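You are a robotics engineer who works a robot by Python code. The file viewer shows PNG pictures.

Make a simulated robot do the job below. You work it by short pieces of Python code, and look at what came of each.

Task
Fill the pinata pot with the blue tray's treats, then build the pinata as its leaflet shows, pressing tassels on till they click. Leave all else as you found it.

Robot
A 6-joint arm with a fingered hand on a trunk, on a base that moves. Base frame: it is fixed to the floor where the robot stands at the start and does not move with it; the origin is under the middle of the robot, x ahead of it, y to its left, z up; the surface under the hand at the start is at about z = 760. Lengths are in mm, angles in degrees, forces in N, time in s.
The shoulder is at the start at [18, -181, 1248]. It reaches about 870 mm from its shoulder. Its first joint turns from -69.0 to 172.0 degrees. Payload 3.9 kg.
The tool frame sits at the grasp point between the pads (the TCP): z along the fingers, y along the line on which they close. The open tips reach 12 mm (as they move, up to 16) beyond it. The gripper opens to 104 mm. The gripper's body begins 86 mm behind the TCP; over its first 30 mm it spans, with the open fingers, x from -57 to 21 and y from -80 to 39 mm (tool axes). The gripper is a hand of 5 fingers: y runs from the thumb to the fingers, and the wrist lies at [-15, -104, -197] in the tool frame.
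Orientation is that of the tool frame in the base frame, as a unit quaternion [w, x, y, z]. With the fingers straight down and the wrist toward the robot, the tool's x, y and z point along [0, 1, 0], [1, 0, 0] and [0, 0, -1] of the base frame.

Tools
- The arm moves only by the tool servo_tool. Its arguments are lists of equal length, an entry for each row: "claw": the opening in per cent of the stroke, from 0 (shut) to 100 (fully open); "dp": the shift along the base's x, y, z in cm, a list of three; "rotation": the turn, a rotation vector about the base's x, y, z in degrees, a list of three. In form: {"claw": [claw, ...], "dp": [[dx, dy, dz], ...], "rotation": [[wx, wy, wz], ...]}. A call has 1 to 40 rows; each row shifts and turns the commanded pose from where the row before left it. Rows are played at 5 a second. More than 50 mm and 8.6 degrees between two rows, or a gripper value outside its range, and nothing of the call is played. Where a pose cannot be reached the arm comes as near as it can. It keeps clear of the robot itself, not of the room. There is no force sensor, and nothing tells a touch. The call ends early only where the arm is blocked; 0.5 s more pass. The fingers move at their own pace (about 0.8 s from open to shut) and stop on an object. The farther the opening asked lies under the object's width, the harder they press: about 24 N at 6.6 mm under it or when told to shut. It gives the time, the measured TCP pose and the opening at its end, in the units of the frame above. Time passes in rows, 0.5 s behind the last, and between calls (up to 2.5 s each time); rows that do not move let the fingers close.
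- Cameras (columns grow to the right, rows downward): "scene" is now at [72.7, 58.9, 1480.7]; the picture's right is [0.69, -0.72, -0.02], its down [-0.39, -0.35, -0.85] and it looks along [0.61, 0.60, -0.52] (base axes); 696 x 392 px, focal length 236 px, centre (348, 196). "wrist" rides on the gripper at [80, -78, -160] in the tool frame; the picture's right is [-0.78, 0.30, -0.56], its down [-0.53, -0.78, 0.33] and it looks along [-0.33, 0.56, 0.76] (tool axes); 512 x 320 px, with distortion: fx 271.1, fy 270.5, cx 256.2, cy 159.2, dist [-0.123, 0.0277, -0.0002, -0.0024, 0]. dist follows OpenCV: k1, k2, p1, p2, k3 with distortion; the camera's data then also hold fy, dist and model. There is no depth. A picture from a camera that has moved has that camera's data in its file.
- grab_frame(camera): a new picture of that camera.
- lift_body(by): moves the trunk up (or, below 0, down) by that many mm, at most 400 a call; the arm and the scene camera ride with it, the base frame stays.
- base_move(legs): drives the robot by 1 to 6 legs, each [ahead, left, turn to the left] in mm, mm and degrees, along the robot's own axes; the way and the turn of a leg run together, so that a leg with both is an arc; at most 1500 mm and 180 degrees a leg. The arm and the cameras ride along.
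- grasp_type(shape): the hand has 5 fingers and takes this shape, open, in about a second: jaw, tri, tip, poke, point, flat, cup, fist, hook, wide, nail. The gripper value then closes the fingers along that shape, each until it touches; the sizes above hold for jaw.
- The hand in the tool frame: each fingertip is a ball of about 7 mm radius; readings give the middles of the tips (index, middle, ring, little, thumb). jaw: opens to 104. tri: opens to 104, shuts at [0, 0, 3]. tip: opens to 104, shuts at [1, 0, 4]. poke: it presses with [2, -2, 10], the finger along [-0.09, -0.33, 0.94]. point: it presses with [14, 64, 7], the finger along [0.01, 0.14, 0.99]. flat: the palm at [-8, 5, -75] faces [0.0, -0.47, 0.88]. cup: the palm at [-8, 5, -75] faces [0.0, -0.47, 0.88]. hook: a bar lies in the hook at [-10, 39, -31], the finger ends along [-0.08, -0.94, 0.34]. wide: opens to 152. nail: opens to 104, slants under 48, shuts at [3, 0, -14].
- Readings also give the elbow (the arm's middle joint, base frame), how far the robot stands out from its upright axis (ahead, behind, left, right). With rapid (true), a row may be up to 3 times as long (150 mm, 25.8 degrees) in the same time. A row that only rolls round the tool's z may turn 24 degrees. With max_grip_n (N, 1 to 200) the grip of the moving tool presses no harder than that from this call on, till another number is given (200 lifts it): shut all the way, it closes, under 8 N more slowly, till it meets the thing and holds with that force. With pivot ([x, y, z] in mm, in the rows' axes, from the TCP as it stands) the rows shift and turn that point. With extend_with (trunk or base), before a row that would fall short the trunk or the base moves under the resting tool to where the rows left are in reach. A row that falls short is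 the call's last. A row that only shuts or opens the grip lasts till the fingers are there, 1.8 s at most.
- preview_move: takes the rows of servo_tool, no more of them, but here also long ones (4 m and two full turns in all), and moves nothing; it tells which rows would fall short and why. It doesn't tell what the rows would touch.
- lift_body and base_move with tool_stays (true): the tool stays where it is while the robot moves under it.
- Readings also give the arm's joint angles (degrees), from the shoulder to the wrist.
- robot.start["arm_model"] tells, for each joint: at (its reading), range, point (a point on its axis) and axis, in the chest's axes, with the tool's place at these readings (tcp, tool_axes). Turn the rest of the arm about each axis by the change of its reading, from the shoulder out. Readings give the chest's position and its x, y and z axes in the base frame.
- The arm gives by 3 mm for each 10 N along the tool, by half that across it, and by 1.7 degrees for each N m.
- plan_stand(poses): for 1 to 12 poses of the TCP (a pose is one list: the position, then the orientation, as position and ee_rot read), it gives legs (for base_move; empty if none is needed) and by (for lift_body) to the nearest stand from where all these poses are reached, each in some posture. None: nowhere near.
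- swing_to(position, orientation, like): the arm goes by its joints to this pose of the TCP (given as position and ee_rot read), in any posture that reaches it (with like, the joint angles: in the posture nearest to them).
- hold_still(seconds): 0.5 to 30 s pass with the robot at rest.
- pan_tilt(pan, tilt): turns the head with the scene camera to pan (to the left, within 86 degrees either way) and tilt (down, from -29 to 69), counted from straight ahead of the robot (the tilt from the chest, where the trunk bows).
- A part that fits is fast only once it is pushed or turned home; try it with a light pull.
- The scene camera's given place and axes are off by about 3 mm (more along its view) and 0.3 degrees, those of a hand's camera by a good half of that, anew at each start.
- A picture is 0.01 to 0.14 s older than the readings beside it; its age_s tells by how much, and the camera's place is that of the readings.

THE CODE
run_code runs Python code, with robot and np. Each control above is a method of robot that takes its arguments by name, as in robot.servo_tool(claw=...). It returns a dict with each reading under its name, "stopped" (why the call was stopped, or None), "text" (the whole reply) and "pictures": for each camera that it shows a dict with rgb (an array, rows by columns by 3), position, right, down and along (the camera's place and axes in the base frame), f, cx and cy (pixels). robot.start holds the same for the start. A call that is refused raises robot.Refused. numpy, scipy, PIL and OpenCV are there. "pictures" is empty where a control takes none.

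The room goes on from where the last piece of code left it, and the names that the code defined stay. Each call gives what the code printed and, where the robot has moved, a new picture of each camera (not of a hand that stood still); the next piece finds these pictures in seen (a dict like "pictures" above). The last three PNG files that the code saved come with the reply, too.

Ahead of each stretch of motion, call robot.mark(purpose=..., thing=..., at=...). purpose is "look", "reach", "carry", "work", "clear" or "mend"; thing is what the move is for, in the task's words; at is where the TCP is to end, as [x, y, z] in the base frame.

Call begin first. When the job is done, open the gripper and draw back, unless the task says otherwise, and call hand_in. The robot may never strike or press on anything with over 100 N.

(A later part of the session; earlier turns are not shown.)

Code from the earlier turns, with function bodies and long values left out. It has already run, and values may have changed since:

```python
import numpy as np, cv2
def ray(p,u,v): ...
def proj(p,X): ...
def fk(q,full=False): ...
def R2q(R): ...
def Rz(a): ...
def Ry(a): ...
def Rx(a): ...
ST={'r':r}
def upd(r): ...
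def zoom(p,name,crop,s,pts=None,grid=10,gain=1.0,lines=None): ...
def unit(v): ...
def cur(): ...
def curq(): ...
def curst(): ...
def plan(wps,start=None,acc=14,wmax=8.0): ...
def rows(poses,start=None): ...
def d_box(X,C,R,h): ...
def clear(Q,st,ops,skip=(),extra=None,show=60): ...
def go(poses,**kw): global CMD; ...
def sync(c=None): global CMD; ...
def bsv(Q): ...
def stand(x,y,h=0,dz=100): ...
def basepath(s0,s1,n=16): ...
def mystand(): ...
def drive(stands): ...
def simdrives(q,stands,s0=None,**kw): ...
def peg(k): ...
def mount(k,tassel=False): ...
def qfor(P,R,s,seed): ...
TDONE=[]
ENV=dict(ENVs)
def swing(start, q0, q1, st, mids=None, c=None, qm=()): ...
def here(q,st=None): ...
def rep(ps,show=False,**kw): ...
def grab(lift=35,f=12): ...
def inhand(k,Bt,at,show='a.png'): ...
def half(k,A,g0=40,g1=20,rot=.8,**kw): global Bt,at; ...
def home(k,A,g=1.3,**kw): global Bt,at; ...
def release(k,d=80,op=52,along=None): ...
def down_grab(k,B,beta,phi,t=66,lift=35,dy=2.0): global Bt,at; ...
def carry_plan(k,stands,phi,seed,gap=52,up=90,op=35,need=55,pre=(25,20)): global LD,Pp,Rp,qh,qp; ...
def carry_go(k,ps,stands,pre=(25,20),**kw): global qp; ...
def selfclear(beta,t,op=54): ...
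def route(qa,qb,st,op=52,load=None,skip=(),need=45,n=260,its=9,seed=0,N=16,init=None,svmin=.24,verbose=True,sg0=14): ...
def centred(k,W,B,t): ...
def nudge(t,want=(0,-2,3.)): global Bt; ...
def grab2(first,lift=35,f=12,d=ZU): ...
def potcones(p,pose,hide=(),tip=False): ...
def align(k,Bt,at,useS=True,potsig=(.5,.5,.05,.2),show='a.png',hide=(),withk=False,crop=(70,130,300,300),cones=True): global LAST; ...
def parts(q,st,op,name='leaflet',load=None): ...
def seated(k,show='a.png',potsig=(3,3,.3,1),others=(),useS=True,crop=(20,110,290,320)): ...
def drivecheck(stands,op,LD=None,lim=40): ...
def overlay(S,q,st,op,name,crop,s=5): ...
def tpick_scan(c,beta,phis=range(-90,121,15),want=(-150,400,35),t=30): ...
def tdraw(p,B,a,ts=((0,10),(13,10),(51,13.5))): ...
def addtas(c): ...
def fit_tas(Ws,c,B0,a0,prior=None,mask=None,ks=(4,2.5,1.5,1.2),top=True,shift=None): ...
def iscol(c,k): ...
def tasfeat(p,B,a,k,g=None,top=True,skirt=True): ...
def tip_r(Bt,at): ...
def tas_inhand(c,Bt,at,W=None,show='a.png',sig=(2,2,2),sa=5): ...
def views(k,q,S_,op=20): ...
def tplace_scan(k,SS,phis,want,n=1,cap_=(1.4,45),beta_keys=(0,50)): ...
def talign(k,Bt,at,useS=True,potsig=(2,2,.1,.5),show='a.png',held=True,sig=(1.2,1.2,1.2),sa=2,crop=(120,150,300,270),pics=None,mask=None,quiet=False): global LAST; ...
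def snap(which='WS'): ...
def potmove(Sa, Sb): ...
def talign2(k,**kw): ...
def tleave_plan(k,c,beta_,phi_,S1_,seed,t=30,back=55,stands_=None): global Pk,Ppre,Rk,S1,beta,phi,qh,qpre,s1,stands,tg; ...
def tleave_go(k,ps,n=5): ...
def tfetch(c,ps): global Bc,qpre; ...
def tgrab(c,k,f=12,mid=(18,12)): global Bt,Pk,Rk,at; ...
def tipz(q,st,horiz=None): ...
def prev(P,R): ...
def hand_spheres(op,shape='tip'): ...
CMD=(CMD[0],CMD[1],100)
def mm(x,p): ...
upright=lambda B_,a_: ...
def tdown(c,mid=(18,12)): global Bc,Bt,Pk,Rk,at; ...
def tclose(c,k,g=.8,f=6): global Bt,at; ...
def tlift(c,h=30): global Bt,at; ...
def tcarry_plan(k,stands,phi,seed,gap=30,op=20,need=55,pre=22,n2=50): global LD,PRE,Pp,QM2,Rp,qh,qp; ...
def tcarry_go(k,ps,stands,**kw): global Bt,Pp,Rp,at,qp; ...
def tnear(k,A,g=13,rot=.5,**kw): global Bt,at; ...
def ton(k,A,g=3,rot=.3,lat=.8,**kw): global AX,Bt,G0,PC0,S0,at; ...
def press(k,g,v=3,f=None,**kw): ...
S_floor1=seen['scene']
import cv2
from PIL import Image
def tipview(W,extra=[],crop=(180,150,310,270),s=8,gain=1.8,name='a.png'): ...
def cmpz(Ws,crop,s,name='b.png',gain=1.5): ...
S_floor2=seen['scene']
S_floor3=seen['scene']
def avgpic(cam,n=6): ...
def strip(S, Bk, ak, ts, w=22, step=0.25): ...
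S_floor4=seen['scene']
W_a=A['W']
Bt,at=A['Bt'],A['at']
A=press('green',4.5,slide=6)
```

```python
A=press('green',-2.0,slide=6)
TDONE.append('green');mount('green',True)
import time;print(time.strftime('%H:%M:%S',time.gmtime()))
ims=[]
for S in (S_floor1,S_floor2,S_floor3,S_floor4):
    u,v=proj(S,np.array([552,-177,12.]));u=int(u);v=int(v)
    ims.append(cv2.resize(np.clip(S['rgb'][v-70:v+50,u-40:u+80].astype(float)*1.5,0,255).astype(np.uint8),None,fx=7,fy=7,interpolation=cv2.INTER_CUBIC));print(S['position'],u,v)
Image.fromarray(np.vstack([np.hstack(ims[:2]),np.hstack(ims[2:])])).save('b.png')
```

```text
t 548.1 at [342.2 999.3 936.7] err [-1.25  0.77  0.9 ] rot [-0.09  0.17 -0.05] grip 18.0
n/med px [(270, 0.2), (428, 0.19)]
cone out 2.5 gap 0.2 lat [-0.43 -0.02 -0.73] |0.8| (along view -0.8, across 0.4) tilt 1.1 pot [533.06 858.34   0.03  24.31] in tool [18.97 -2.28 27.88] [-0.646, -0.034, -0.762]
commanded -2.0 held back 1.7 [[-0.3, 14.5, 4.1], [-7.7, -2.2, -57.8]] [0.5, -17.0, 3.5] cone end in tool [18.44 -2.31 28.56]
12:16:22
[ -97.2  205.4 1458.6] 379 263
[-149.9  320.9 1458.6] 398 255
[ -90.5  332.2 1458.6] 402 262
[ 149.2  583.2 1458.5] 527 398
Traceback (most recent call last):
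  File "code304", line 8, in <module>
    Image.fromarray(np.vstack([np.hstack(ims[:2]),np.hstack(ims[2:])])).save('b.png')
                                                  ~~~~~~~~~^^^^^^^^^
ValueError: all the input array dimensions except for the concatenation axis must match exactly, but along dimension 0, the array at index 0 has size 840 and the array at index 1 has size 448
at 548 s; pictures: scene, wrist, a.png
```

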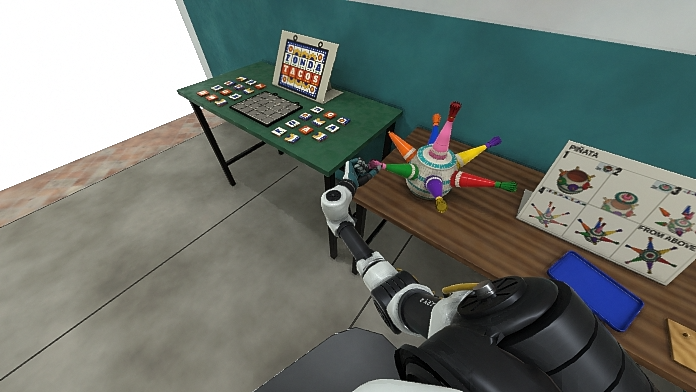

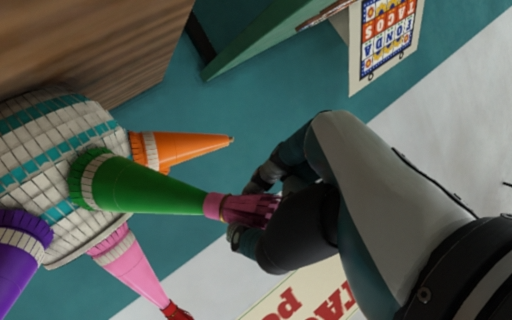

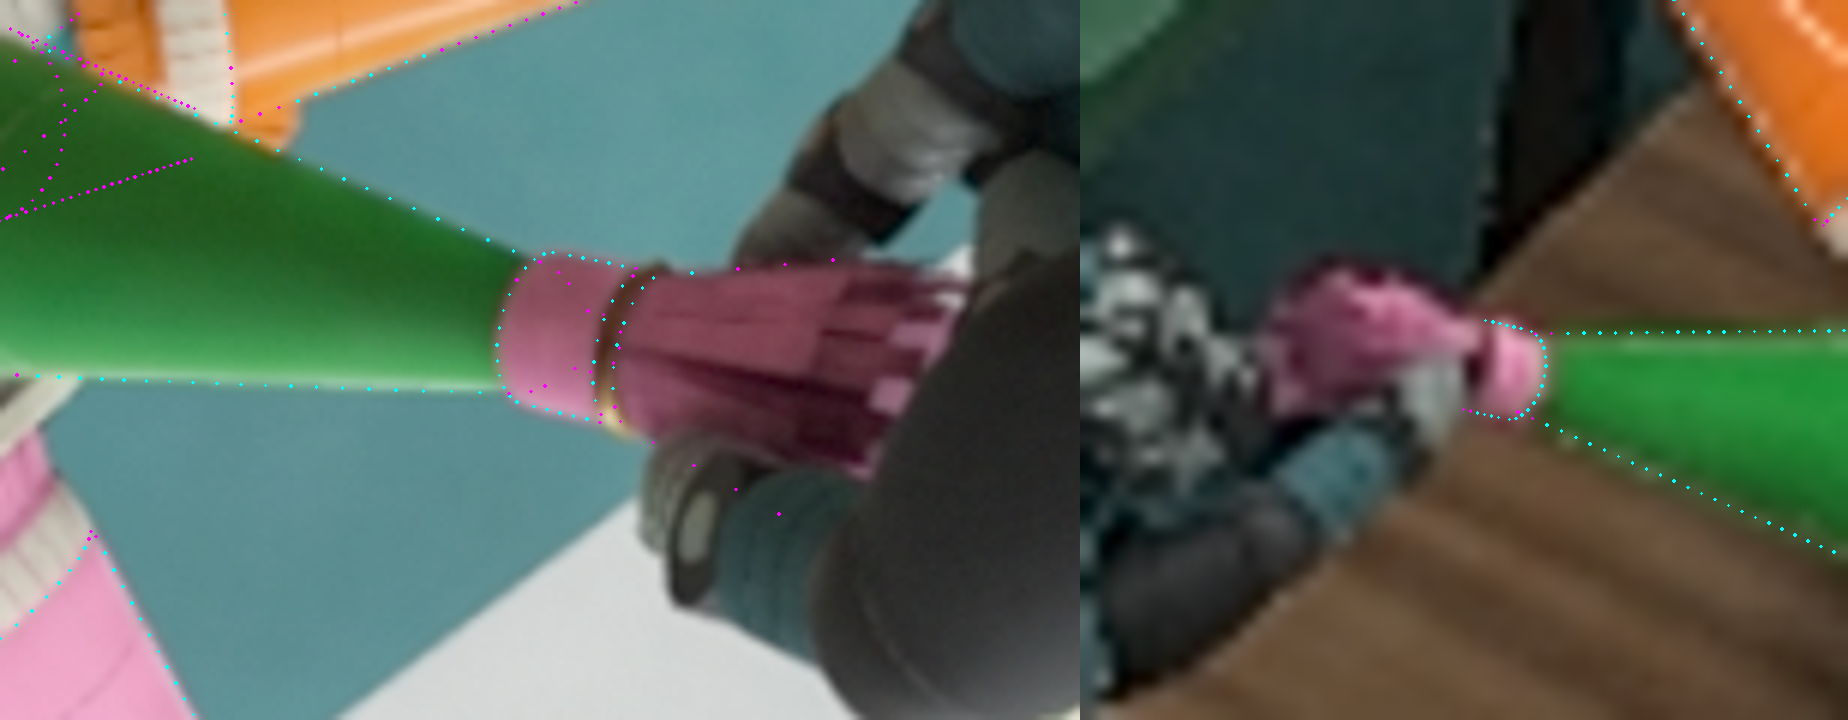

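```python
ims=[]
for S in (S_floor1,S_floor2,S_floor3):
    u,v=proj(S,np.array([552,-177,12.]));u=int(u);v=int(v)
    ims.append(cv2.resize(np.clip(S['rgb'][v-70:v+50,u-30:u+80].astype(float)*1.6,0,255).astype(np.uint8),None,fx=6,fy=6,interpolation=cv2.INTER_CUBIC))
Image.fromarray(np.hstack(ims)).save('b.png')
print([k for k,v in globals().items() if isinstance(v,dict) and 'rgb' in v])
```

```text
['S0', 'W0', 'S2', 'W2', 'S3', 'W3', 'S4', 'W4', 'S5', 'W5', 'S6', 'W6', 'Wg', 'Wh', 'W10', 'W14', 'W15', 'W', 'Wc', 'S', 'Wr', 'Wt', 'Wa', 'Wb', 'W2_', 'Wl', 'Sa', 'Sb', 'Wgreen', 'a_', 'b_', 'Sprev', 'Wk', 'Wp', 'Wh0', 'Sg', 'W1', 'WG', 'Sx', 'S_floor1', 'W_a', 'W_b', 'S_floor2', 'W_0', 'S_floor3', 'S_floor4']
at 548 s; pictures: b.png
```

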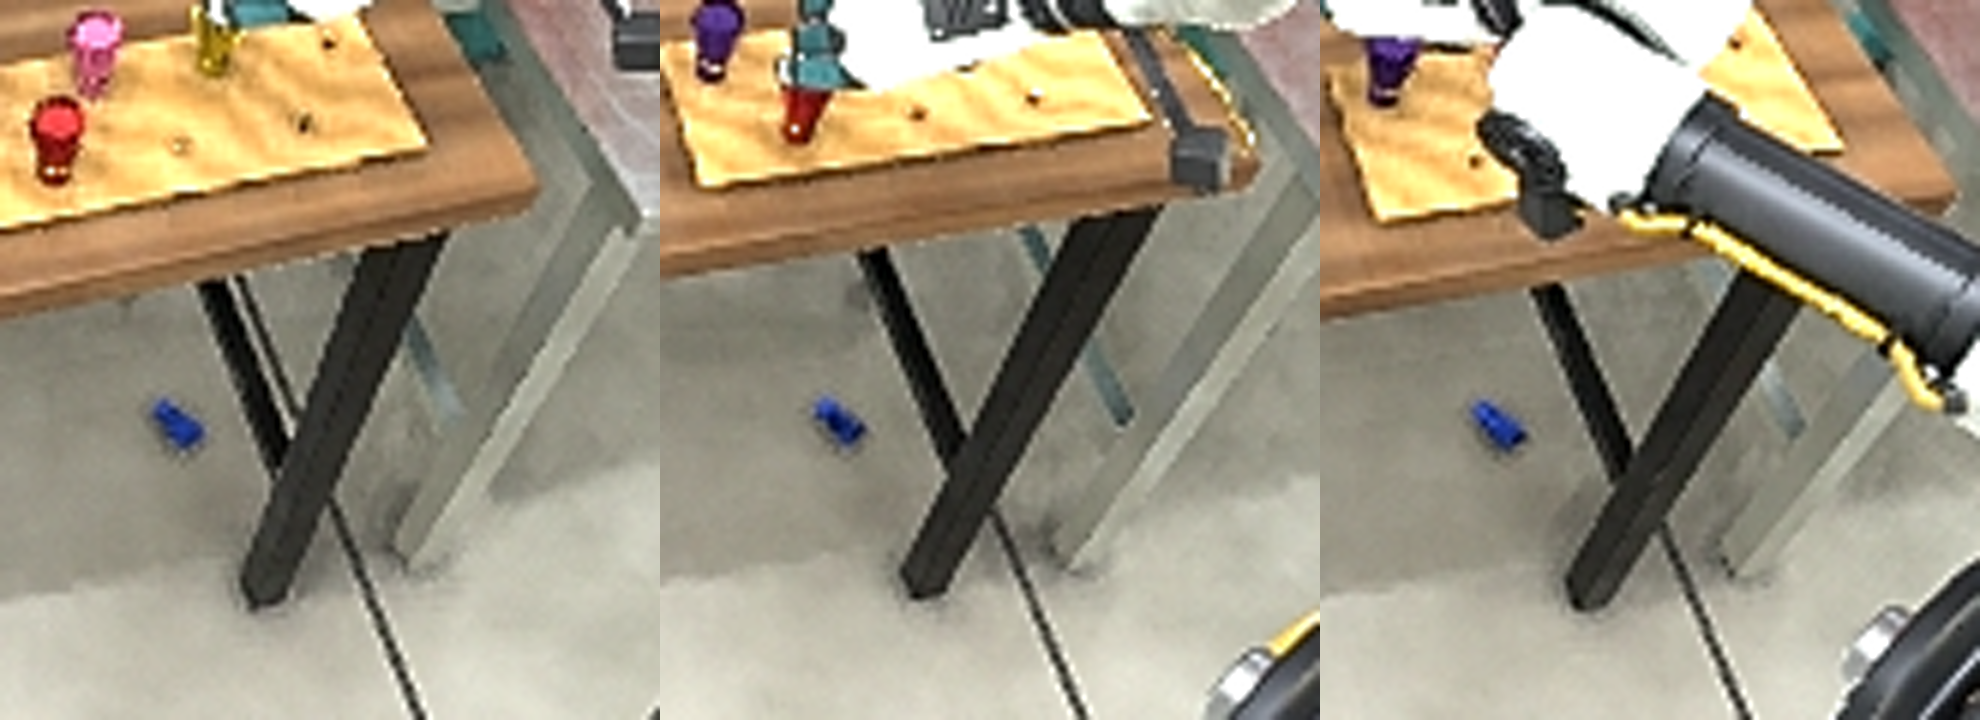

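```python
def b2w(p,R=None):
    x,y,h=ST['r']['robot x, y, heading'];P=Rz(h)@np.array(p,float)+(x,y,0)
    return P if R is None else (P,Rz(h)@R)
def floorR(az,tilt,roll=0):
    # tool z down, y toward azimuth az, then leaned so the fingers point further out by 'tilt' (negative: wrist moves over the TCP)
    R0=np.c_[[0,1,0],[1,0,0],[0,0,-1]].astype(float)
    return Rz(az)@Ry(-tilt)@Rx(roll)@R0
def reachable(p,R):
    P,Rw=b2w(p,R);a=robot.plan_stand(poses=[list(map(float,P))+R2q(Rw)])
    return a['legs'] is not None and len(a['legs'])==0,a
t=time.time()
for p,az,tl in [((30,-370,20),-90,-15),((30,-370,40),-90,-15),((30,-370,60),-90,-15),((30,-370,30),-90,0),((200,-370,40),-50,-10),((400,-200,80),0,0)]:
    R=floorR(az,tl);ok,a=reachable(p,R);print(p,az,tl,'wrist',(np.array(p)+R@[-15,-104,-197]).round(),ok,a['legs'],a['by'],round(time.time()-t,1))
print(a['text'])
print(prev(*b2w((30,-370,40),floorR(-90,-15))))
```

```text
(30, -370, 20) -90 -15 wrist [  15. -321.  237.] False None None 0.3
(30, -370, 40) -90 -15 wrist [  15. -321.  257.] False None None 0.7
(30, -370, 60) -90 -15 wrist [  15. -321.  277.] False None None 1.0
(30, -370, 30) -90 0 wrist [  15. -266.  227.] False None None 1.5
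(200, -370, 40) -50 -10 wrist [ 145. -327.  252.] False None None 1.8
(400, -200, 80) 0 0 wrist [ 296. -215.  277.] False None None 2.1
legs: None
by: None
would fall short: row 2, 3, 4 (row 2: joint 3 at its end (1 is at the shoulder); short by 191.0 mm and 27.0 degrees; no clear posture reaches the last pose from here; with extend_with the robot looks for a place from which the rows are in reach)
fingertips at the last pose, as now bent (base frame): [[86.0, 560.0, 32.0], [84.0, 552.0, 97.0], [79.0, 536.0, 105.0], [74.0, 525.0, 109.0], [58.0, 570.0, 42.0]]
at 548 s; pictures: scene, wrist
```

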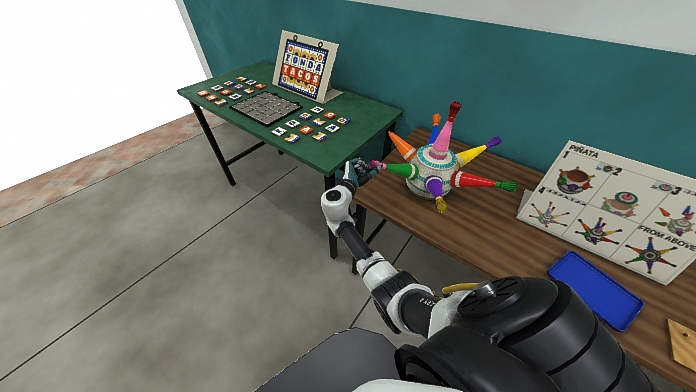

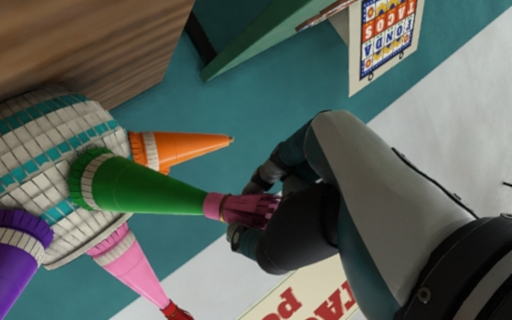

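```python
from scipy.optimize import minimize
SH=np.array([38.3,-178.4,1.5])
def ext(x):
    q=np.array([0,30,0,x[0],x[1],x[2],x[3]]);return -np.linalg.norm(fk(q)[0]-SH)
for s in [(10,0,-20,0),(10,90,-20,90),(10,-90,-20,-90),(10,0,20,0),(10,90,20,0),(10,-90,20,0),(10,150,20,0)]:
    r=minimize(ext,s,bounds=[(2,144),(-164,164),(-115,115),(-172,172)]);print(r.x.round(1),round(-r.fun,1))
q=np.array([0,30,0,*r.x]);p,R,pts,ax=fk(q,True);print(pts.round(),p.round());print(np.linalg.norm(pts-SH,axis=1), R.T@unit(p-SH))
for j4 in (2,10,20,30,40):
    r=minimize(lambda x:ext([j4,*x]),(0,-20,0),bounds=[(-164,164),(-115,115),(-172,172)]);print(j4,r.x.round(1),round(-r.fun,1))
```

```text
[  19.1   89.9   -0.1 -113.3] 871.8
[ 16.1  89.9  -9.6 172. ] 868.7
[   7.6 -164.    12.6  -50.2] 862.3
[  19.1   89.9   -0.1 -113.3] 871.8
[  19.1   89.9   -0.1 -113.3] 871.8
[   7.6 -164.    12.6  -50.2] 862.3
[  19.1   89.9   -0.1 -113.3] 871.8
[[  38. -109.    1.]
 [  38. -178.    1.]
 [  69. -345. -285.]
 [  72. -396. -373.]
 [  81. -503. -558.]
 [  99. -530. -603.]] [ 118. -614. -749.]
[ 69.7    0.02 332.35 433.78 648.82 702.05] [0.09 0.41 0.91]
2 [ 90.1   7.3 -65.2] 862.9
10 [  90.    -0.2 -114.1] 869.2
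20 [  89.9   -0.1 -113.2] 871.8
30 [  89.9   -0.1 -113.2] 868.1
40 [  89.6   -0.2 -113.2] 858.2
at 548 s; pictures: none, as the robot has not moved
```

```python
from scipy.optimize import least_squares
def armdir(al,th,w=(19,90,-12,-113)):
    u=np.array([np.sin(np.radians(al))*np.cos(np.radians(th)),-np.sin(np.radians(th)),-np.cos(np.radians(al))*np.cos(np.radians(th))])
    f=lambda x:unit(fk(np.array([x[0],x[1],0,*w]))[0]-SH)-u
    x=least_squares(f,[al,th]).x;q=np.array([x[0],x[1],0,*w]);p,R=fk(q);return q,p-SH,R,u
def pv(p,R):
    t=prev(*b2w(p,R));return t.split('\n')[0]
for al,th in [(0,15),(0,25),(0,40)]:
    q,d,R,u=armdir(al,th);print(al,th,q.round(),d.round())
    for sz in (860,880,900,930):
        p=np.array([40,-185,sz])+d;t=pv(p,R);print('  ',sz,p.round(),t[t.find('degrees;')+8:][:150],reachable(p,R)[1]['text'].replace('\n',' '))
```

```text
0 15 [  -5.   18.    0.   19.   90.  -12. -113.] [  -0. -225. -839.]
   860 [  40. -410.   21.]  the last pose is in reach with the trunk moved by -350.0 mm; with extend_with the robot looks for a place from which the rows are in reach) legs: None by: None
   880 [  40. -410.   41.]  the last pose is in reach with the trunk moved by -350.0 mm; with extend_with the robot looks for a place from which the rows are in reach) legs: None by: None
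   900 [  40. -410.   61.]  the last pose is in reach with the trunk moved by -350.0 mm; with extend_with the robot looks for a place from which the rows are in reach) legs: None by: None
   930 [  40. -410.   91.]  the last pose is in reach with the trunk moved by -350.0 mm; with extend_with the robot looks for a place from which the rows are in reach) legs: [[-75.0, -75.0, 0.0]] by: -300.0
0 25 [  -6.   28.    0.   19.   90.  -12. -113.] [   0. -367. -787.]
   860 [  40. -552.   73.]  the last pose is in reach with the trunk moved by -350.0 mm; with extend_with the robot looks for a place from which the rows are in reach) legs: None by: None
   880 [  40. -552.   93.]  the last pose is in reach with the trunk moved by -350.0 mm; with extend_with the robot looks for a place from which the rows are in reach) legs: [[0.0, -150.0, 0.0], [0.0, 0.0, -30.0]] by: -300.0
   900 [  40. -552.  113.]  the last pose is in reach with the trunk moved by -350.0 mm; with extend_with the robot looks for a place from which the rows are in reach) legs: [[-75.0, -150.0, 0.0]] by: -300.0
   930 [  40. -552.  143.]  the last pose is in reach with the trunk moved by -350.0 mm; with extend_with the robot looks for a place from which the rows are in reach) legs: [[-75.0, -150.0, 0.0]] by: -300.0
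0 40 [  -7.   43.    0.   19.   90.  -12. -113.] [   0. -558. -665.]
   860 [  40. -743.  195.]  no clear posture reaches the last pose from here; it does with the base 0.0 mm ahead and -200.0 to the left and the trunk moved by -300.0; with exten legs: [[0.0, -375.0, 0.0]] by: -300.0
   880 [  40. -743.  215.]  the last pose is in reach with the trunk moved by -350.0 mm; with extend_with the robot looks for a place from which the rows are in reach) legs: [[-75.0, -300.0, 0.0]] by: -300.0
   900 [  40. -743.  235.]  the last pose is in reach with the trunk moved by -350.0 mm; with extend_with the robot looks for a place from which the rows are in reach) legs: [[0.0, -300.0, 0.0]] by: -300.0
   930 [  40. -743.  265.]  the last pose is in reach with the trunk moved by -300.0 mm; with extend_with the robot looks for a place from which the rows are in reach) legs: [[0.0, -225.0, 0.0]] by: -300.0
at 548 s; pictures: scene, wrist
```

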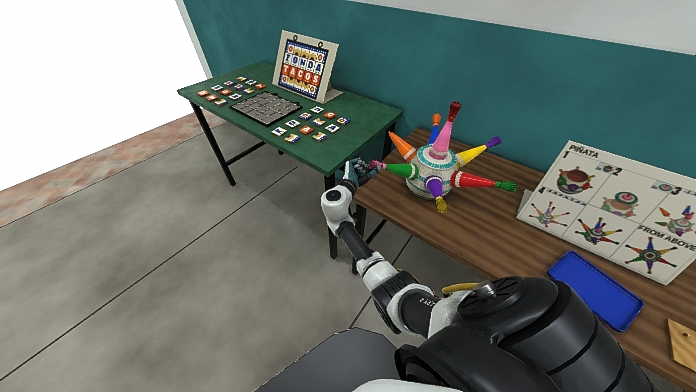

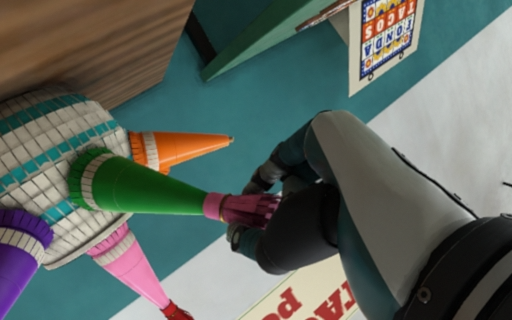

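```python
def ok350(p,R): return 'in reach with the trunk moved' in pv(p,R)
BND=[]
t0=time.time()
for al,th in [(0,15),(0,25),(0,40),(20,15),(-20,15),(35,10),(45,0),(-35,20),(20,30)]:
    q,d,R,u=armdir(al,th);base=np.array([60,-185,870.])+d;lo,hi=-70,70   # radial offset: lo reachable, hi not
    if not ok350(base+lo*u,R): print(al,th,'not even at -70',(base+lo*u).round());continue
    for i in range(6):
        m=(lo+hi)/2
        if ok350(base+m*u,R): lo=m
        else: hi=m
    p=base+(lo+hi)/2*u;BND.append((p,u,np.linalg.norm(d)));print(al,th,round((lo+hi)/2,1),p.round(),round(time.time()-t0))
r=least_squares(lambda x:[np.linalg.norm(p-np.array([x[0],-185,x[1]]))-L-x[2] for p,u,L in BND],[40,870,0]);print(r.x,r.fun.round(1))
```

```text
0 15 18.6 [  60. -415.   13.] 6
0 25 16.4 [  60. -559.   68.] 12
0 40 12.0 [  60. -751.  196.] 16
20 15 44.8 [ 362. -421.   41.] 21
-20 15 -7.7 [-224. -408.   89.] 26
35 10 62.3 [ 586. -347.  119.] 30
45 0 68.9 [ 723. -185.  207.] 33
-35 20 -27.3 [-393. -473.  223.] 37
20 30 38.3 [ 329. -638.  132.] 42
[137.42 841.61  -4.68] [-0.6 -1.1 -1.4  0.6  0.8  1.7 -0.5  0.9 -0.4]
at 548 s; pictures: scene, wrist
```

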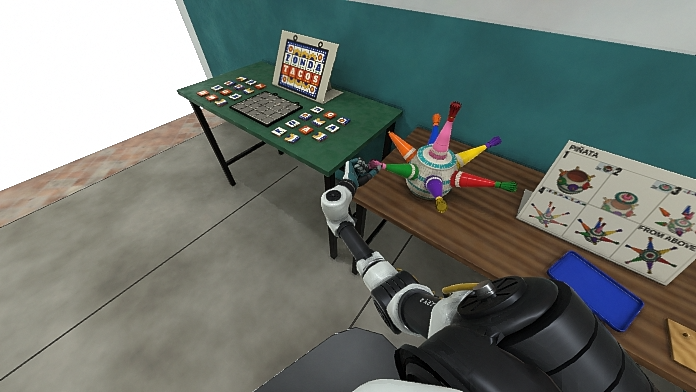

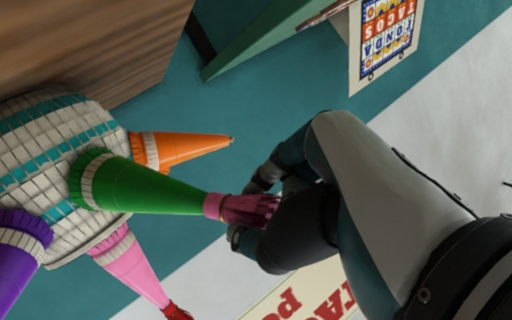

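```python
def ony(p,u,v,y):
    o,d=ray(p,u,v);return o+d*(y-o[1])/d[1]
def onx(p,u,v,x):
    o,d=ray(p,u,v);return o+d*(x-o[0])/d[0]
for S,(u0,v0),pts in [(S_floor1,(349,193),[(215,285),(280,470)]),(S_floor2,(368,185),[(873-660,255),(955-660,460)]),(S_floor3,(372,192),[(1548-1320,292),(1618-1320,470)])]:
    print([ony(S,u0+a/6-.5,v0+b/6-.5,-205).round() for a,b in pts])
print(robot.start['stands out'],robot.start['text'][:900])
for k in ['S0','S2','S3','S4','S5','S6','Sa','Sb','Sprev','Sg','Sx']:
    S=globals()[k];print(k,np.round(S['position']),proj(S,np.array([552,-177,12.])).round())
```

```text
[array([ 610., -205.,  201.]), array([ 413., -205.,  183.])]
[array([ 651., -205.,  197.]), array([ 410., -205.,  192.])]
[array([ 607., -205.,  197.]), array([ 415., -205.,  186.])]
[575.0, 284.0, 284.0, 345.0] time_s: 0.0
position: [499.4, -175.4, 1066.0]
ee_rot: [-0.001, 0.707, 0.707, 0.0]
grip_width: 103.9
shape: jaw
fingertips: [[5.7, 57.6, 2.8], [-10.9, 58.0, 3.3], [-27.7, 58.7, 0.3], [-43.2, 56.8, -19.0], [-0.4, -59.4, 1.9]]
joint angles: [39.5, 17.5, 0.0, 115.7, -160.7, 115.2, -171.8]
elbow: [235.5, -280.1, 1020.1]
trunk travel left (down, up): [-352.0, 106.0]
robot x, y, heading: [0.4, 3.8, -0.1]
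stands out: [575.0, 284.0, 284.0, 345.0]
chest position: [-20.2, -2.4, 1247.8]
chest axes: [[0.9995, 0.0001, -0.0321], [0.0, 1.0, 0.0024], [0.0321, -0.0024, 0.9995]]
head pan, tilt: [43.7, 30.3]
S0 [-215.  711. 1456.] [586. 389.]
S2 [ 150.  584. 1456.] [525. 397.]
S3 [  62.  880. 1552.] [575. 380.]
S4 [ -26.  673. 1557.] [448. 271.]
S5 [ -28.  671. 1560.] [449. 272.]
S6 [ -27.  670. 1560.] [449. 272.]
Sa [ 149.  584. 1458.] [527. 399.]
Sb [ 165.  816. 1454.] [568. 397.]
Sprev [ -74. 1205. 1454.] [601. 320.]
Sg [  85.  729. 1454.] [463. 271.]
Sx [-115.  156. 1454.] [389. 268.]
at 548 s; pictures: none, as the robot has not moved
```

```python
I3=np.eye(3)
ENV['legs']=lambda X:np.min([d_box(X,np.array([x,y,365.]),I3,np.array([21,21,365])) for x,y in ((347,-204),(344,1040),(345,1216),(341,-373))],0)
ENV['stretch']=lambda X:np.min([d_box(X,np.array([626,y,193.]),I3,np.array([280,14,22])) for y in (-205,1040)],0)
ENV['floor']=lambda X:X[:,2]
def qpos(pb,w,st,seed=(10,20,70)):
    f=lambda x:here(np.array([x[0],x[1],0,x[2],*w]),st)[0]-pb
    x=least_squares(f,seed).x;return np.array([x[0],x[1],0,x[2],*w])
st0=stand(0,0,0,0)
qT=qpos(np.array([420,-340,620.]),(80,-35,-105),st0);print(qT.round(),bsv(qT[None]));PT,RT=here(qT,st0);print(RT.round(2))
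# assumed low chest
def lowst(x,y,h,pitch=25,sh=(137,-185,839)):
    cr=Ry(pitch)@Rx(.14);c=np.array(sh)-cr@SH;return Rz(h)@c+(x,y,0),Rz(h)@cr
qL=qfor(PT-(0,0,353),RT,lowst(0,0,0),qT);print(qL.round(),bsv(qL[None]))
SL=(-320,60,25,0);stands=[SL]
p=np.array(basepath(mystand(),SL));print(p[::3].round())
simdrives(qT,stands,op=46)
st=curst();P0,R0,_=CMD
s0,s1,qr=release('green',55,op=44,along=unit(-R0[:,2]+.6*peg('green')[1]))
qm1=route(qr,qT,st,need=70,n=200,its=7,op=46)
ps=[s0]+plan([dict(p=s1[0],b=12,v=25)]+swing(s1,qr,qT,st,qm=qm1),start=s0);Q=rep(ps,True)
print([clear([q],st,46,show=999)['c_green'][0] for q in Q[:8]])
print(robot.preview_move(**rows(ps))['text'])
```

```text
[  -3.   25.    0.   75.   80.  -35. -105.] [0.33]
[[-0.68  0.55  0.48]
 [ 0.56  0.82 -0.14]
 [-0.47  0.18 -0.86]]
[ -9.  38.   0. 104.  80. -21. -91.] [0.22]
[[-284.  661.   70.    2.]
 [-253.  541.   61.    2.]
 [-241.  419.   52.    1.]
 [-248.  295.   43.    1.]
 [-275.  175.   34.    0.]
 [-320.   60.   25.    0.]]
drive {'table': (5, 'hand')} maxx -241 legs 708 tcp end [204.34 -70.64 620.  ]
route cost 712 len 712 sv 0.33 clear [ 26.  74.  59.  65.  82.  96.  99. 101. 103. 105. 108. 112. 107.  91.  78.  69.]
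rows 18 ikerr 0.0002 margin 19 maxdq 20 qend [  -3.   25.   75.   80.  -35. -105.] clear {'table': (58, 6, 'hand'), 'c_green': (-1, 0, 'hand')}
  sv min 0.33 j2 min -1
[[ 343  999  936   21   10   63  -84  -56  -16]
 [ 335 1003  936   21    9   63  -85  -56  -16]
 [ 315 1014  936   21    6   63  -87  -57  -16]
 [ 293 1024  930   21    3   63  -88  -58  -17]
 [ 278 1022  893   18    2   64  -84  -55  -19]
 [ 261 1017  852   15    1   67  -79  -51  -21]
 [ 243 1009  812   11    0   69  -72  -48  -25]
 [ 227  999  774    7   -1   72  -63  -44  -29]
 [ 213  987  742    4    0   75  -53  -40  -34]
 [ 203  977  715    1    1   78  -40  -37  -41]
 [ 198  968  693   -1    3   81  -25  -35  -49]
 [ 196  963  676   -3    7   83   -8  -33  -58]
 [ 195  960  662   -4   11   84   11  -32  -68]
 [ 193  958  649   -4   16   83   31  -32  -79]
 [ 187  953  638   -4   20   81   50  -33  -89]
 [ 181  947  629   -3   23   79   66  -34  -98]
 [ 176  942  624   -3   25   76   76  -35 -103]
 [ 175  940  622   -3   25   75   80  -35 -105]]
[-1, 4, 6, 25, 47, 85, 126, 166]
every row is in reach
fingertips at the last pose, as now bent (base frame): [[168.0, 953.0, 621.0], [165.0, 918.0, 675.0], [177.0, 921.0, 690.0], [186.0, 923.0, 699.0], [186.0, 927.0, 616.0]]
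at 548 s; pictures: scene, wrist
```

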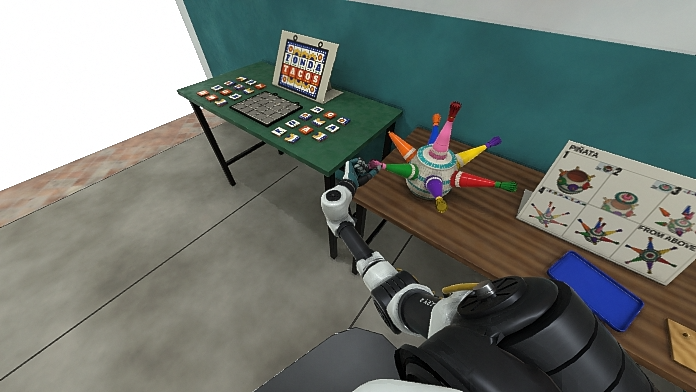

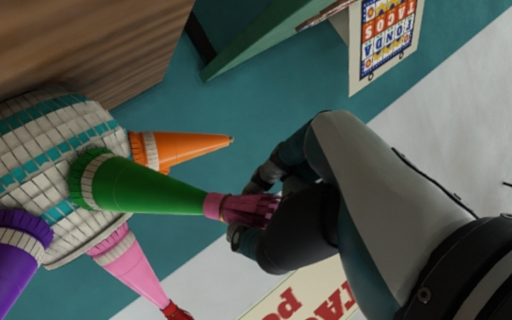

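```python
qT=qpos(np.array([360,-370,590.]),(75,-38,-100),st0);print(qT.round(),bsv(qT[None]));PT,RT=here(qT,st0)
for pit in (15,25,35):
    qL=qfor(PT-(0,0,353),RT,lowst(0,0,0,pit),qT);print(pit,qL.round(),bsv(qL[None]))
SL=(-310,60,25,0);stands=[(-335,380,50,0),SL]
simdrives(qT,stands,op=46)
qm1=route(qr,qT,st,need=70,n=200,its=7,op=46)
ps=[s0]+plan([dict(p=s1[0],b=12,v=25)]+swing(s1,qr,qT,st,qm=qm1),start=s0);Q=rep(ps)
print([clear([q],st,46,show=999)['c_green'][0] for q in Q[:8]])
print(robot.preview_move(**rows(ps))['text'])
```

```text
[  -7.   28.    0.   74.   75.  -38. -100.] [0.36]
15 [-23.  41.   0. 102.  78. -23. -88.] [0.24]
25 [-13.  41.   0. 102.  78. -23. -88.] [0.24]
35 [ -3.  41.   0. 102.  78. -23. -88.] [0.24]
drive {'table': (55, 'arm')} maxx -284 legs 733 tcp end [179.84 417.94 590.  ]
drive {} maxx -303 legs 701 tcp end [ 172.64 -123.19  590.  ]
route cost 754 len 754 sv 0.36 clear [ 26.  63.  81.  68.  73.  84.  95. 102. 105. 110. 116. 119. 109.  88.  70.  56.]
rows 18 ikerr 0.0002 margin 18 maxdq 19 qend [  -7.   28.   74.   75.  -38. -100.] clear {'c_green': (-1, 0, 'hand')}
  sv min 0.36 j2 min -2
[-1, 4, 6, 26, 52, 91, 122, 150]
every row is in reach
fingertips at the last pose, as now bent (base frame): [[176.0, 886.0, 589.0], [174.0, 860.0, 648.0], [186.0, 866.0, 662.0], [195.0, 869.0, 670.0], [194.0, 860.0, 588.0]]
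at 548 s; pictures: scene, wrist
```

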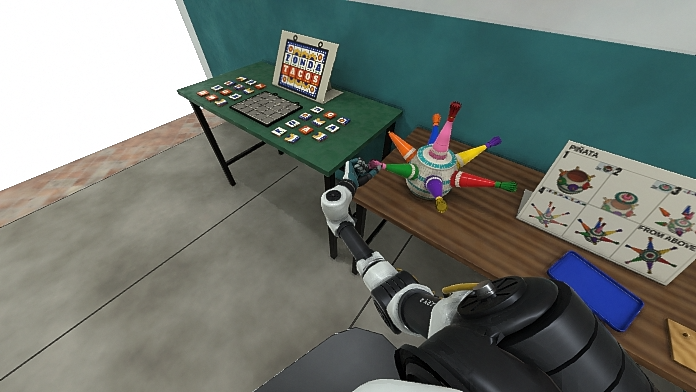

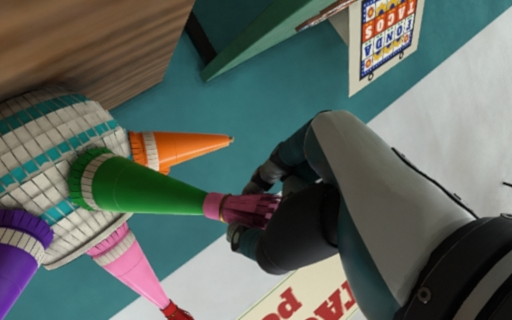

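```python
ps=tleave_go('green',ps)
```

```text
t 550.4 at [ 273.2 1013.7  896.4] err [ 1.09 -0.54 -1.16] rot [-0.04  0.15 -0.17] grip 46.3
n/med px [(280, 0.19), (430, 0.18)]
cone out 2.8 gap -0.3 lat [-0.44  0.08 -0.87] |1.0| (along view -0.8, across 0.5) tilt 1.2 pot [533.18 857.5    0.01  24.32] in tool [-16.    -3.57 102.6 ] [-0.571, -0.0, -0.821]
at 550 s; pictures: scene, wrist, a.png
```

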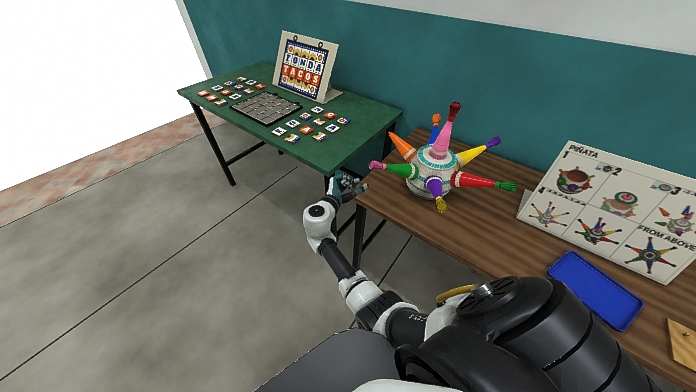

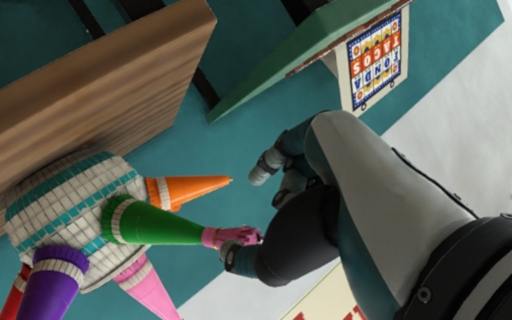

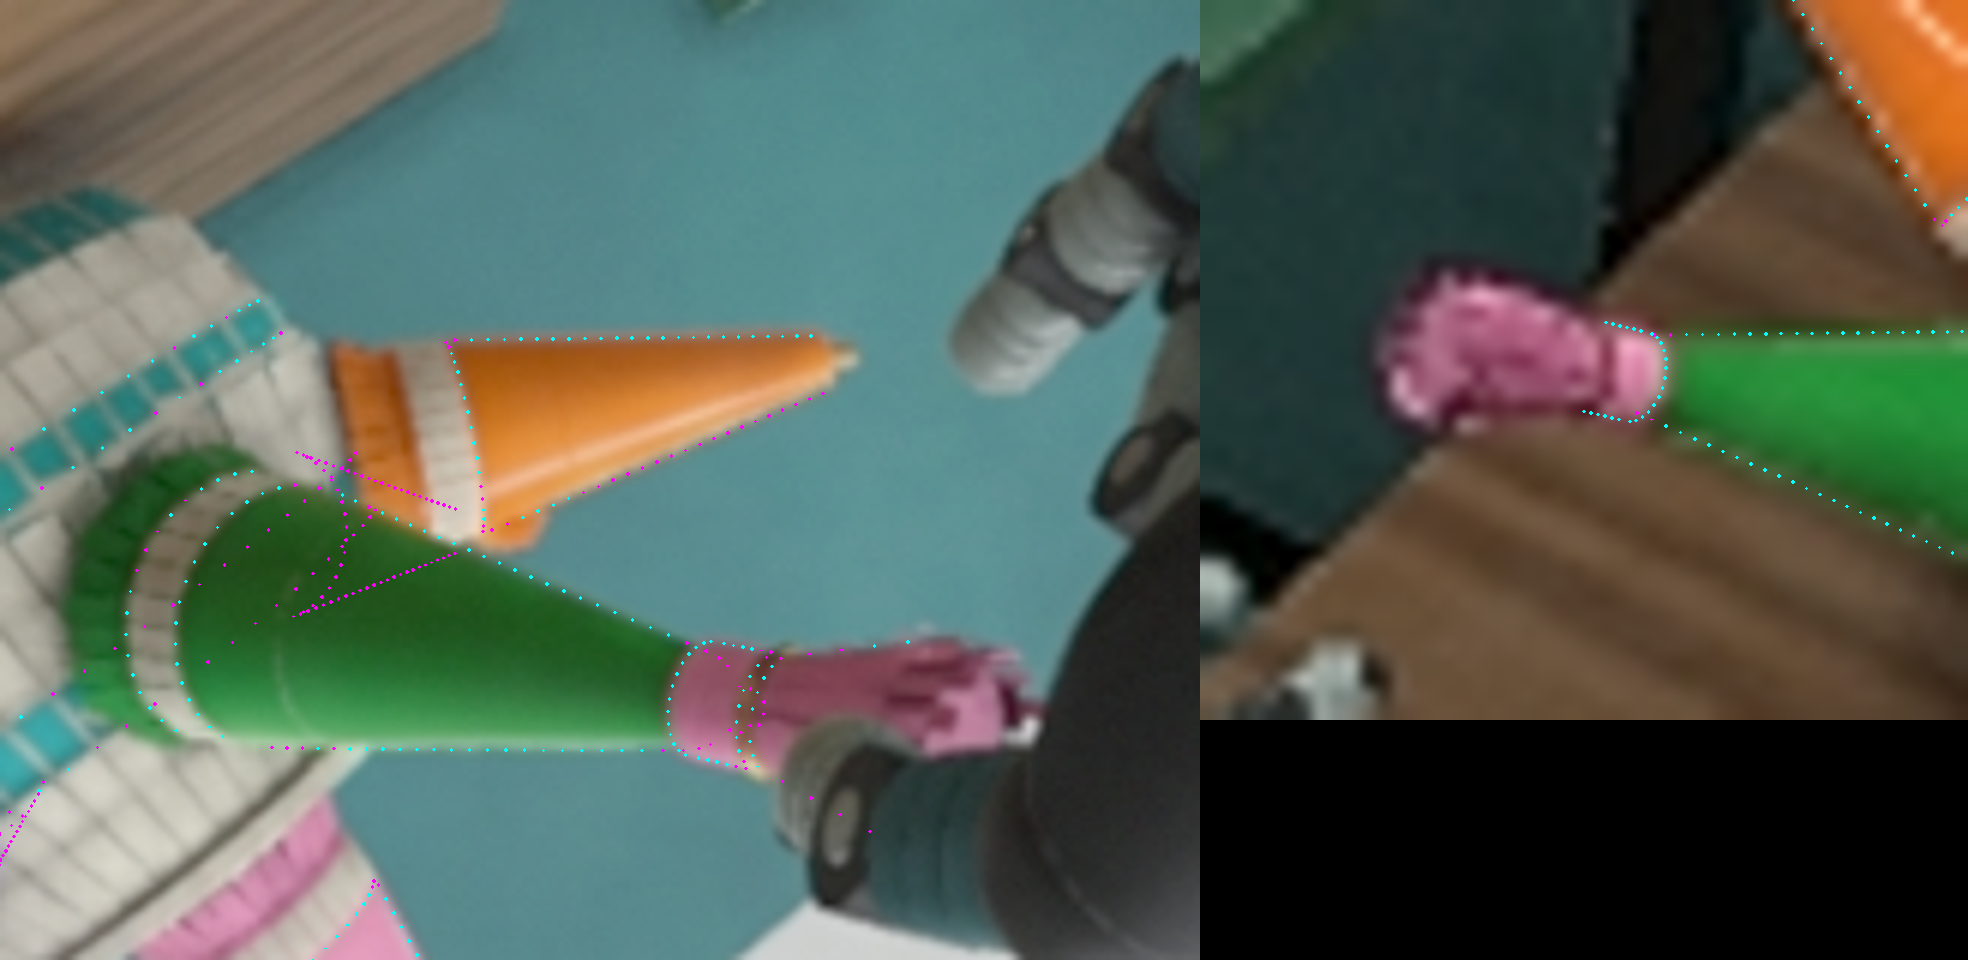

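```python
robot.mark(purpose='mend',thing='blue tassel that fell under the table',at=[565.,-190.,20.])
go(ps);print(curq());W_under=snap('W');Image.fromarray(W_under['rgb']).resize((1024,640)).save('a.png')
drivecheck(stands,46);drive([s[:3] for s in stands]);print(ST['r']['text'])
```

```text
t 554.1 at [182.7 872.6 591.7] err [-0.14 -0.53 -0.23] rot [ 0.06  0.12 -0.2 ] grip 46.1
[ -7.6  27.4   0.   75.3  73.8 -37.7 -98.8]
drive clear {'table': 57}
base [-313.3, 62.5, 25.0] tcp [169.2, -121.4, 590.2] t 559.3 grip 46.1
time_s: 559.3
position: [169.2, -121.4, 590.2]
ee_rot: [0.198, 0.087, 0.976, 0.011]
grip_width: 46.1
shape: tip
fingertips: [[0.8, 30.1, 4.1], [-8.6, -3.9, -47.4], [-25.6, -6.2, -55.8], [-36.9, -8.3, -61.8], [-0.5, -30.8, 3.1]]
joint angles: [-7.5, 27.4, 0.0, 75.1, 74.0, -37.7, -99.0]
elbow: [-171.5, -244.5, 957.8]
trunk travel left (down, up): [-353.0, 104.0]
robot x, y, heading: [-313.3, 62.5, 25.0]
stands out: [401.0, 307.0, 291.0, 484.0]
chest position: [-330.9, 46.9, 1249.5]
chest axes: [[0.9068, 0.4204, -0.0296], [-0.4205, 0.9073, 0.0035], [0.0283, 0.0093, 0.9996]]
head pan, tilt: [-32.9, 46.1]
at 559 s; pictures: scene, wrist, a.png
```

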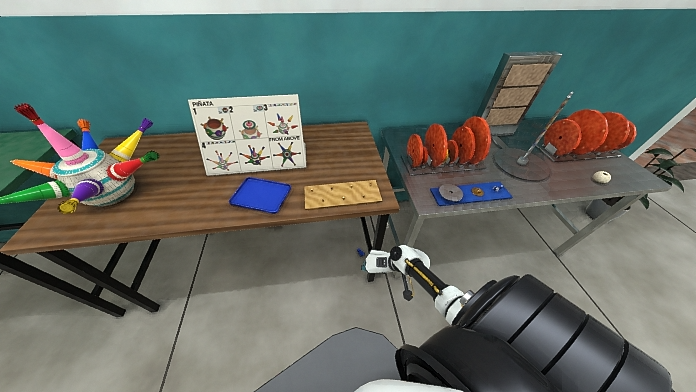

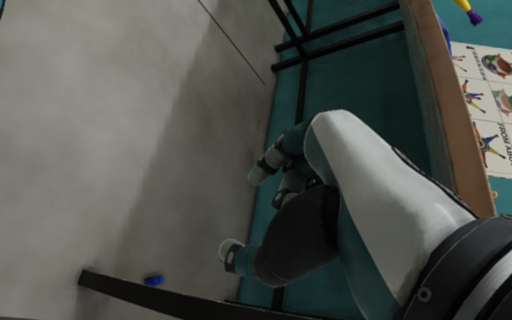

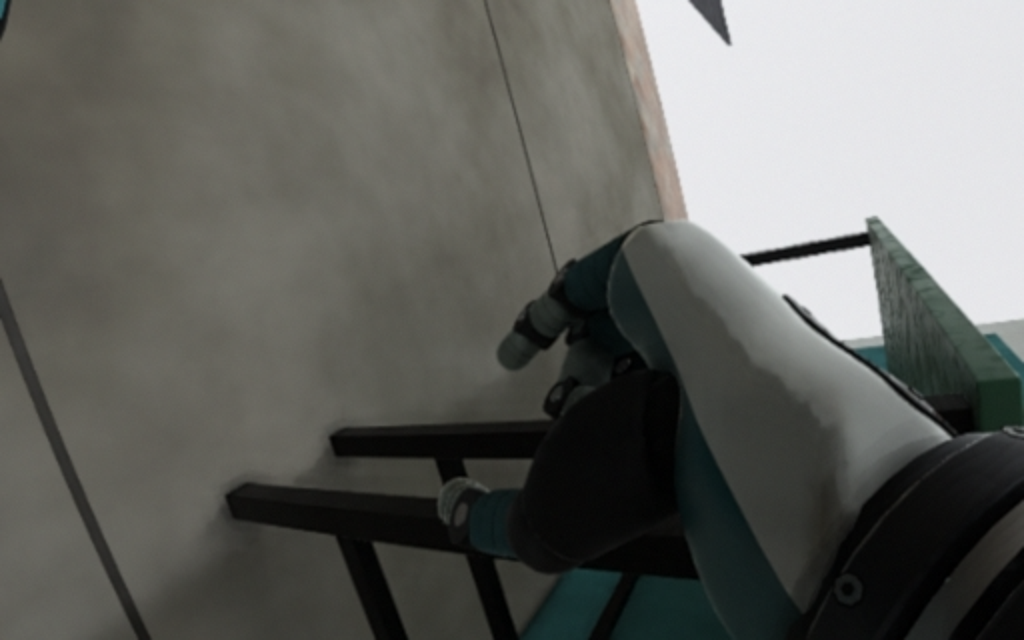

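```python
W_hi=snap('W');S_hi=snap('S')
print(clear([qfor(CMD[0]-(0,0,353),CMD[1],lowst(-313,62,25),curq())],lowst(-313,62,25),104,show=150))
r=upd(robot.lift_body(by=-353));print(r['text']);sync()
```

```text
{'legs': (142, 0, 'hand')}
time_s: 564.3
position: [169.3, -121.0, 239.0]
ee_rot: [0.2, 0.086, 0.976, 0.012]
grip_width: 46.1
shape: tip
fingertips: [[0.8, 30.1, 4.1], [-8.6, -3.9, -47.4], [-25.6, -6.2, -55.8], [-36.9, -8.3, -61.8], [-0.5, -30.8, 3.1]]
joint angles: [-8.8, 41.4, 0.0, 102.5, 77.7, -21.7, -87.3]
elbow: [-137.7, -299.0, 628.7]
trunk travel left (down, up): [0.0, 457.0]
robot x, y, heading: [-313.3, 62.5, 25.0]
stands out: [401.0, 307.0, 291.0, 482.0]
chest position: [-212.2, 103.1, 859.8]
chest axes: [[0.7775, 0.3623, -0.5141], [-0.4206, 0.9073, 0.0034], [0.4676, 0.2136, 0.8577]]
head pan, tilt: [-32.9, 46.1]
at 564 s; pictures: scene, wrist
```

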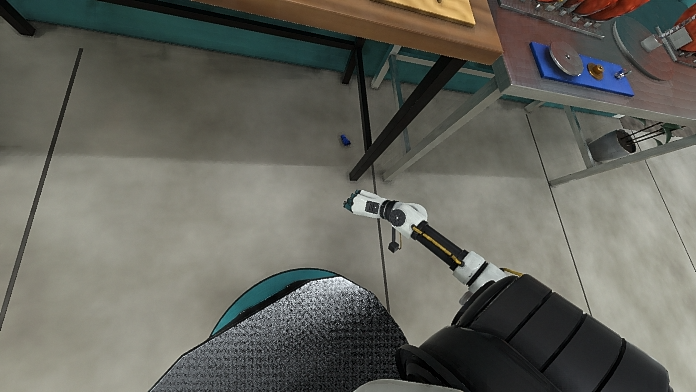

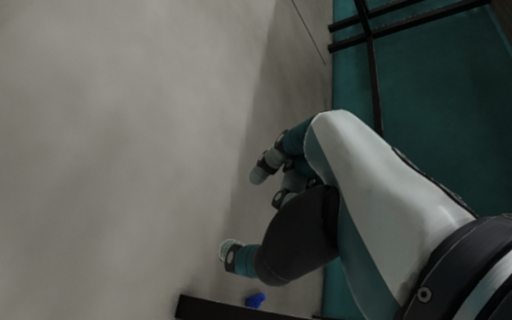

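```python
def avgsnap(w,n=5):
    Ps=[snap(w) for _ in range(n)];P0=dict(Ps[0]);P0['rgb']=np.mean([p['rgb'].astype(float) for p in Ps],0).round().astype(np.uint8);return P0
S_lo=avgsnap('S');W_lo=avgsnap('W')
c,cr=curst();x,y,h=ST['r']['robot x, y, heading'];CL=Rz(-h)@(c-(x,y,0));CRL=Rz(-h)@cr;print(CL,CRL.round(3),CL+CRL@SH)
def lowst(x,y,h,*a): return Rz(h)@CL+(x,y,0),Rz(h)@CRL
print('fk check',here(curq())[0]-cur()[0])
def boxlines(S,c,hs,n=12):
    L=[]
    for ax in range(3):
        o=[i for i in range(3) if i!=ax]
        for s1_ in (-1,1):
            for s2_ in (-1,1):
                a=np.array(c,float);a[o[0]]+=s1_*hs[o[0]];a[o[1]]+=s2_*hs[o[1]];b=a.copy();a[ax]-=hs[ax];b[ax]+=hs[ax]
                X=np.linspace(a,b,n);ok=((X-S['position'])@S['along'])>.55*np.linalg.norm(X-S['position'],axis=1)
                if ok.sum()>1: L.append(proj(S,X[ok]))
    return L
BOX=[((347,-204,365),(21,21,365)),((626,-205,193),(280,14,22)),((626,423,745.7),(320,664,15))]
zoom(S_lo,'a.png',(320,20,520,200),8,gain=1.5,grid=0,lines=sum([boxlines(S_lo,*b,n=60) for b in BOX],[]),pts=proj(S_lo,np.array([[572,-165,10],[536,-187,12]])))
zoom(W_lo,'b.png',(160,250,360,320),8,gain=2,grid=0,lines=sum([boxlines(W_lo,*b,n=60) for b in BOX],[]),pts=proj(W_lo,np.array([[572,-165,10],[536,-187,12]])))
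zoom(W_hi,'c.png',(60,240,300,320),7,gain=2,grid=0,lines=sum([boxlines(W_hi,*b,n=60) for b in BOX],[]),pts=proj(W_hi,np.array([[572,-165,10],[536,-187,12]])))
```

```text
[108.79  -5.93 859.8 ] [[ 0.86  0.    0.51]
 [-0.    1.   -0.  ]
 [-0.51  0.    0.86]] [ 142.01 -184.35  840.79]
fk check [-0.09  1.88  1.98]
at 564 s; pictures: a.png, b.png, c.png
```

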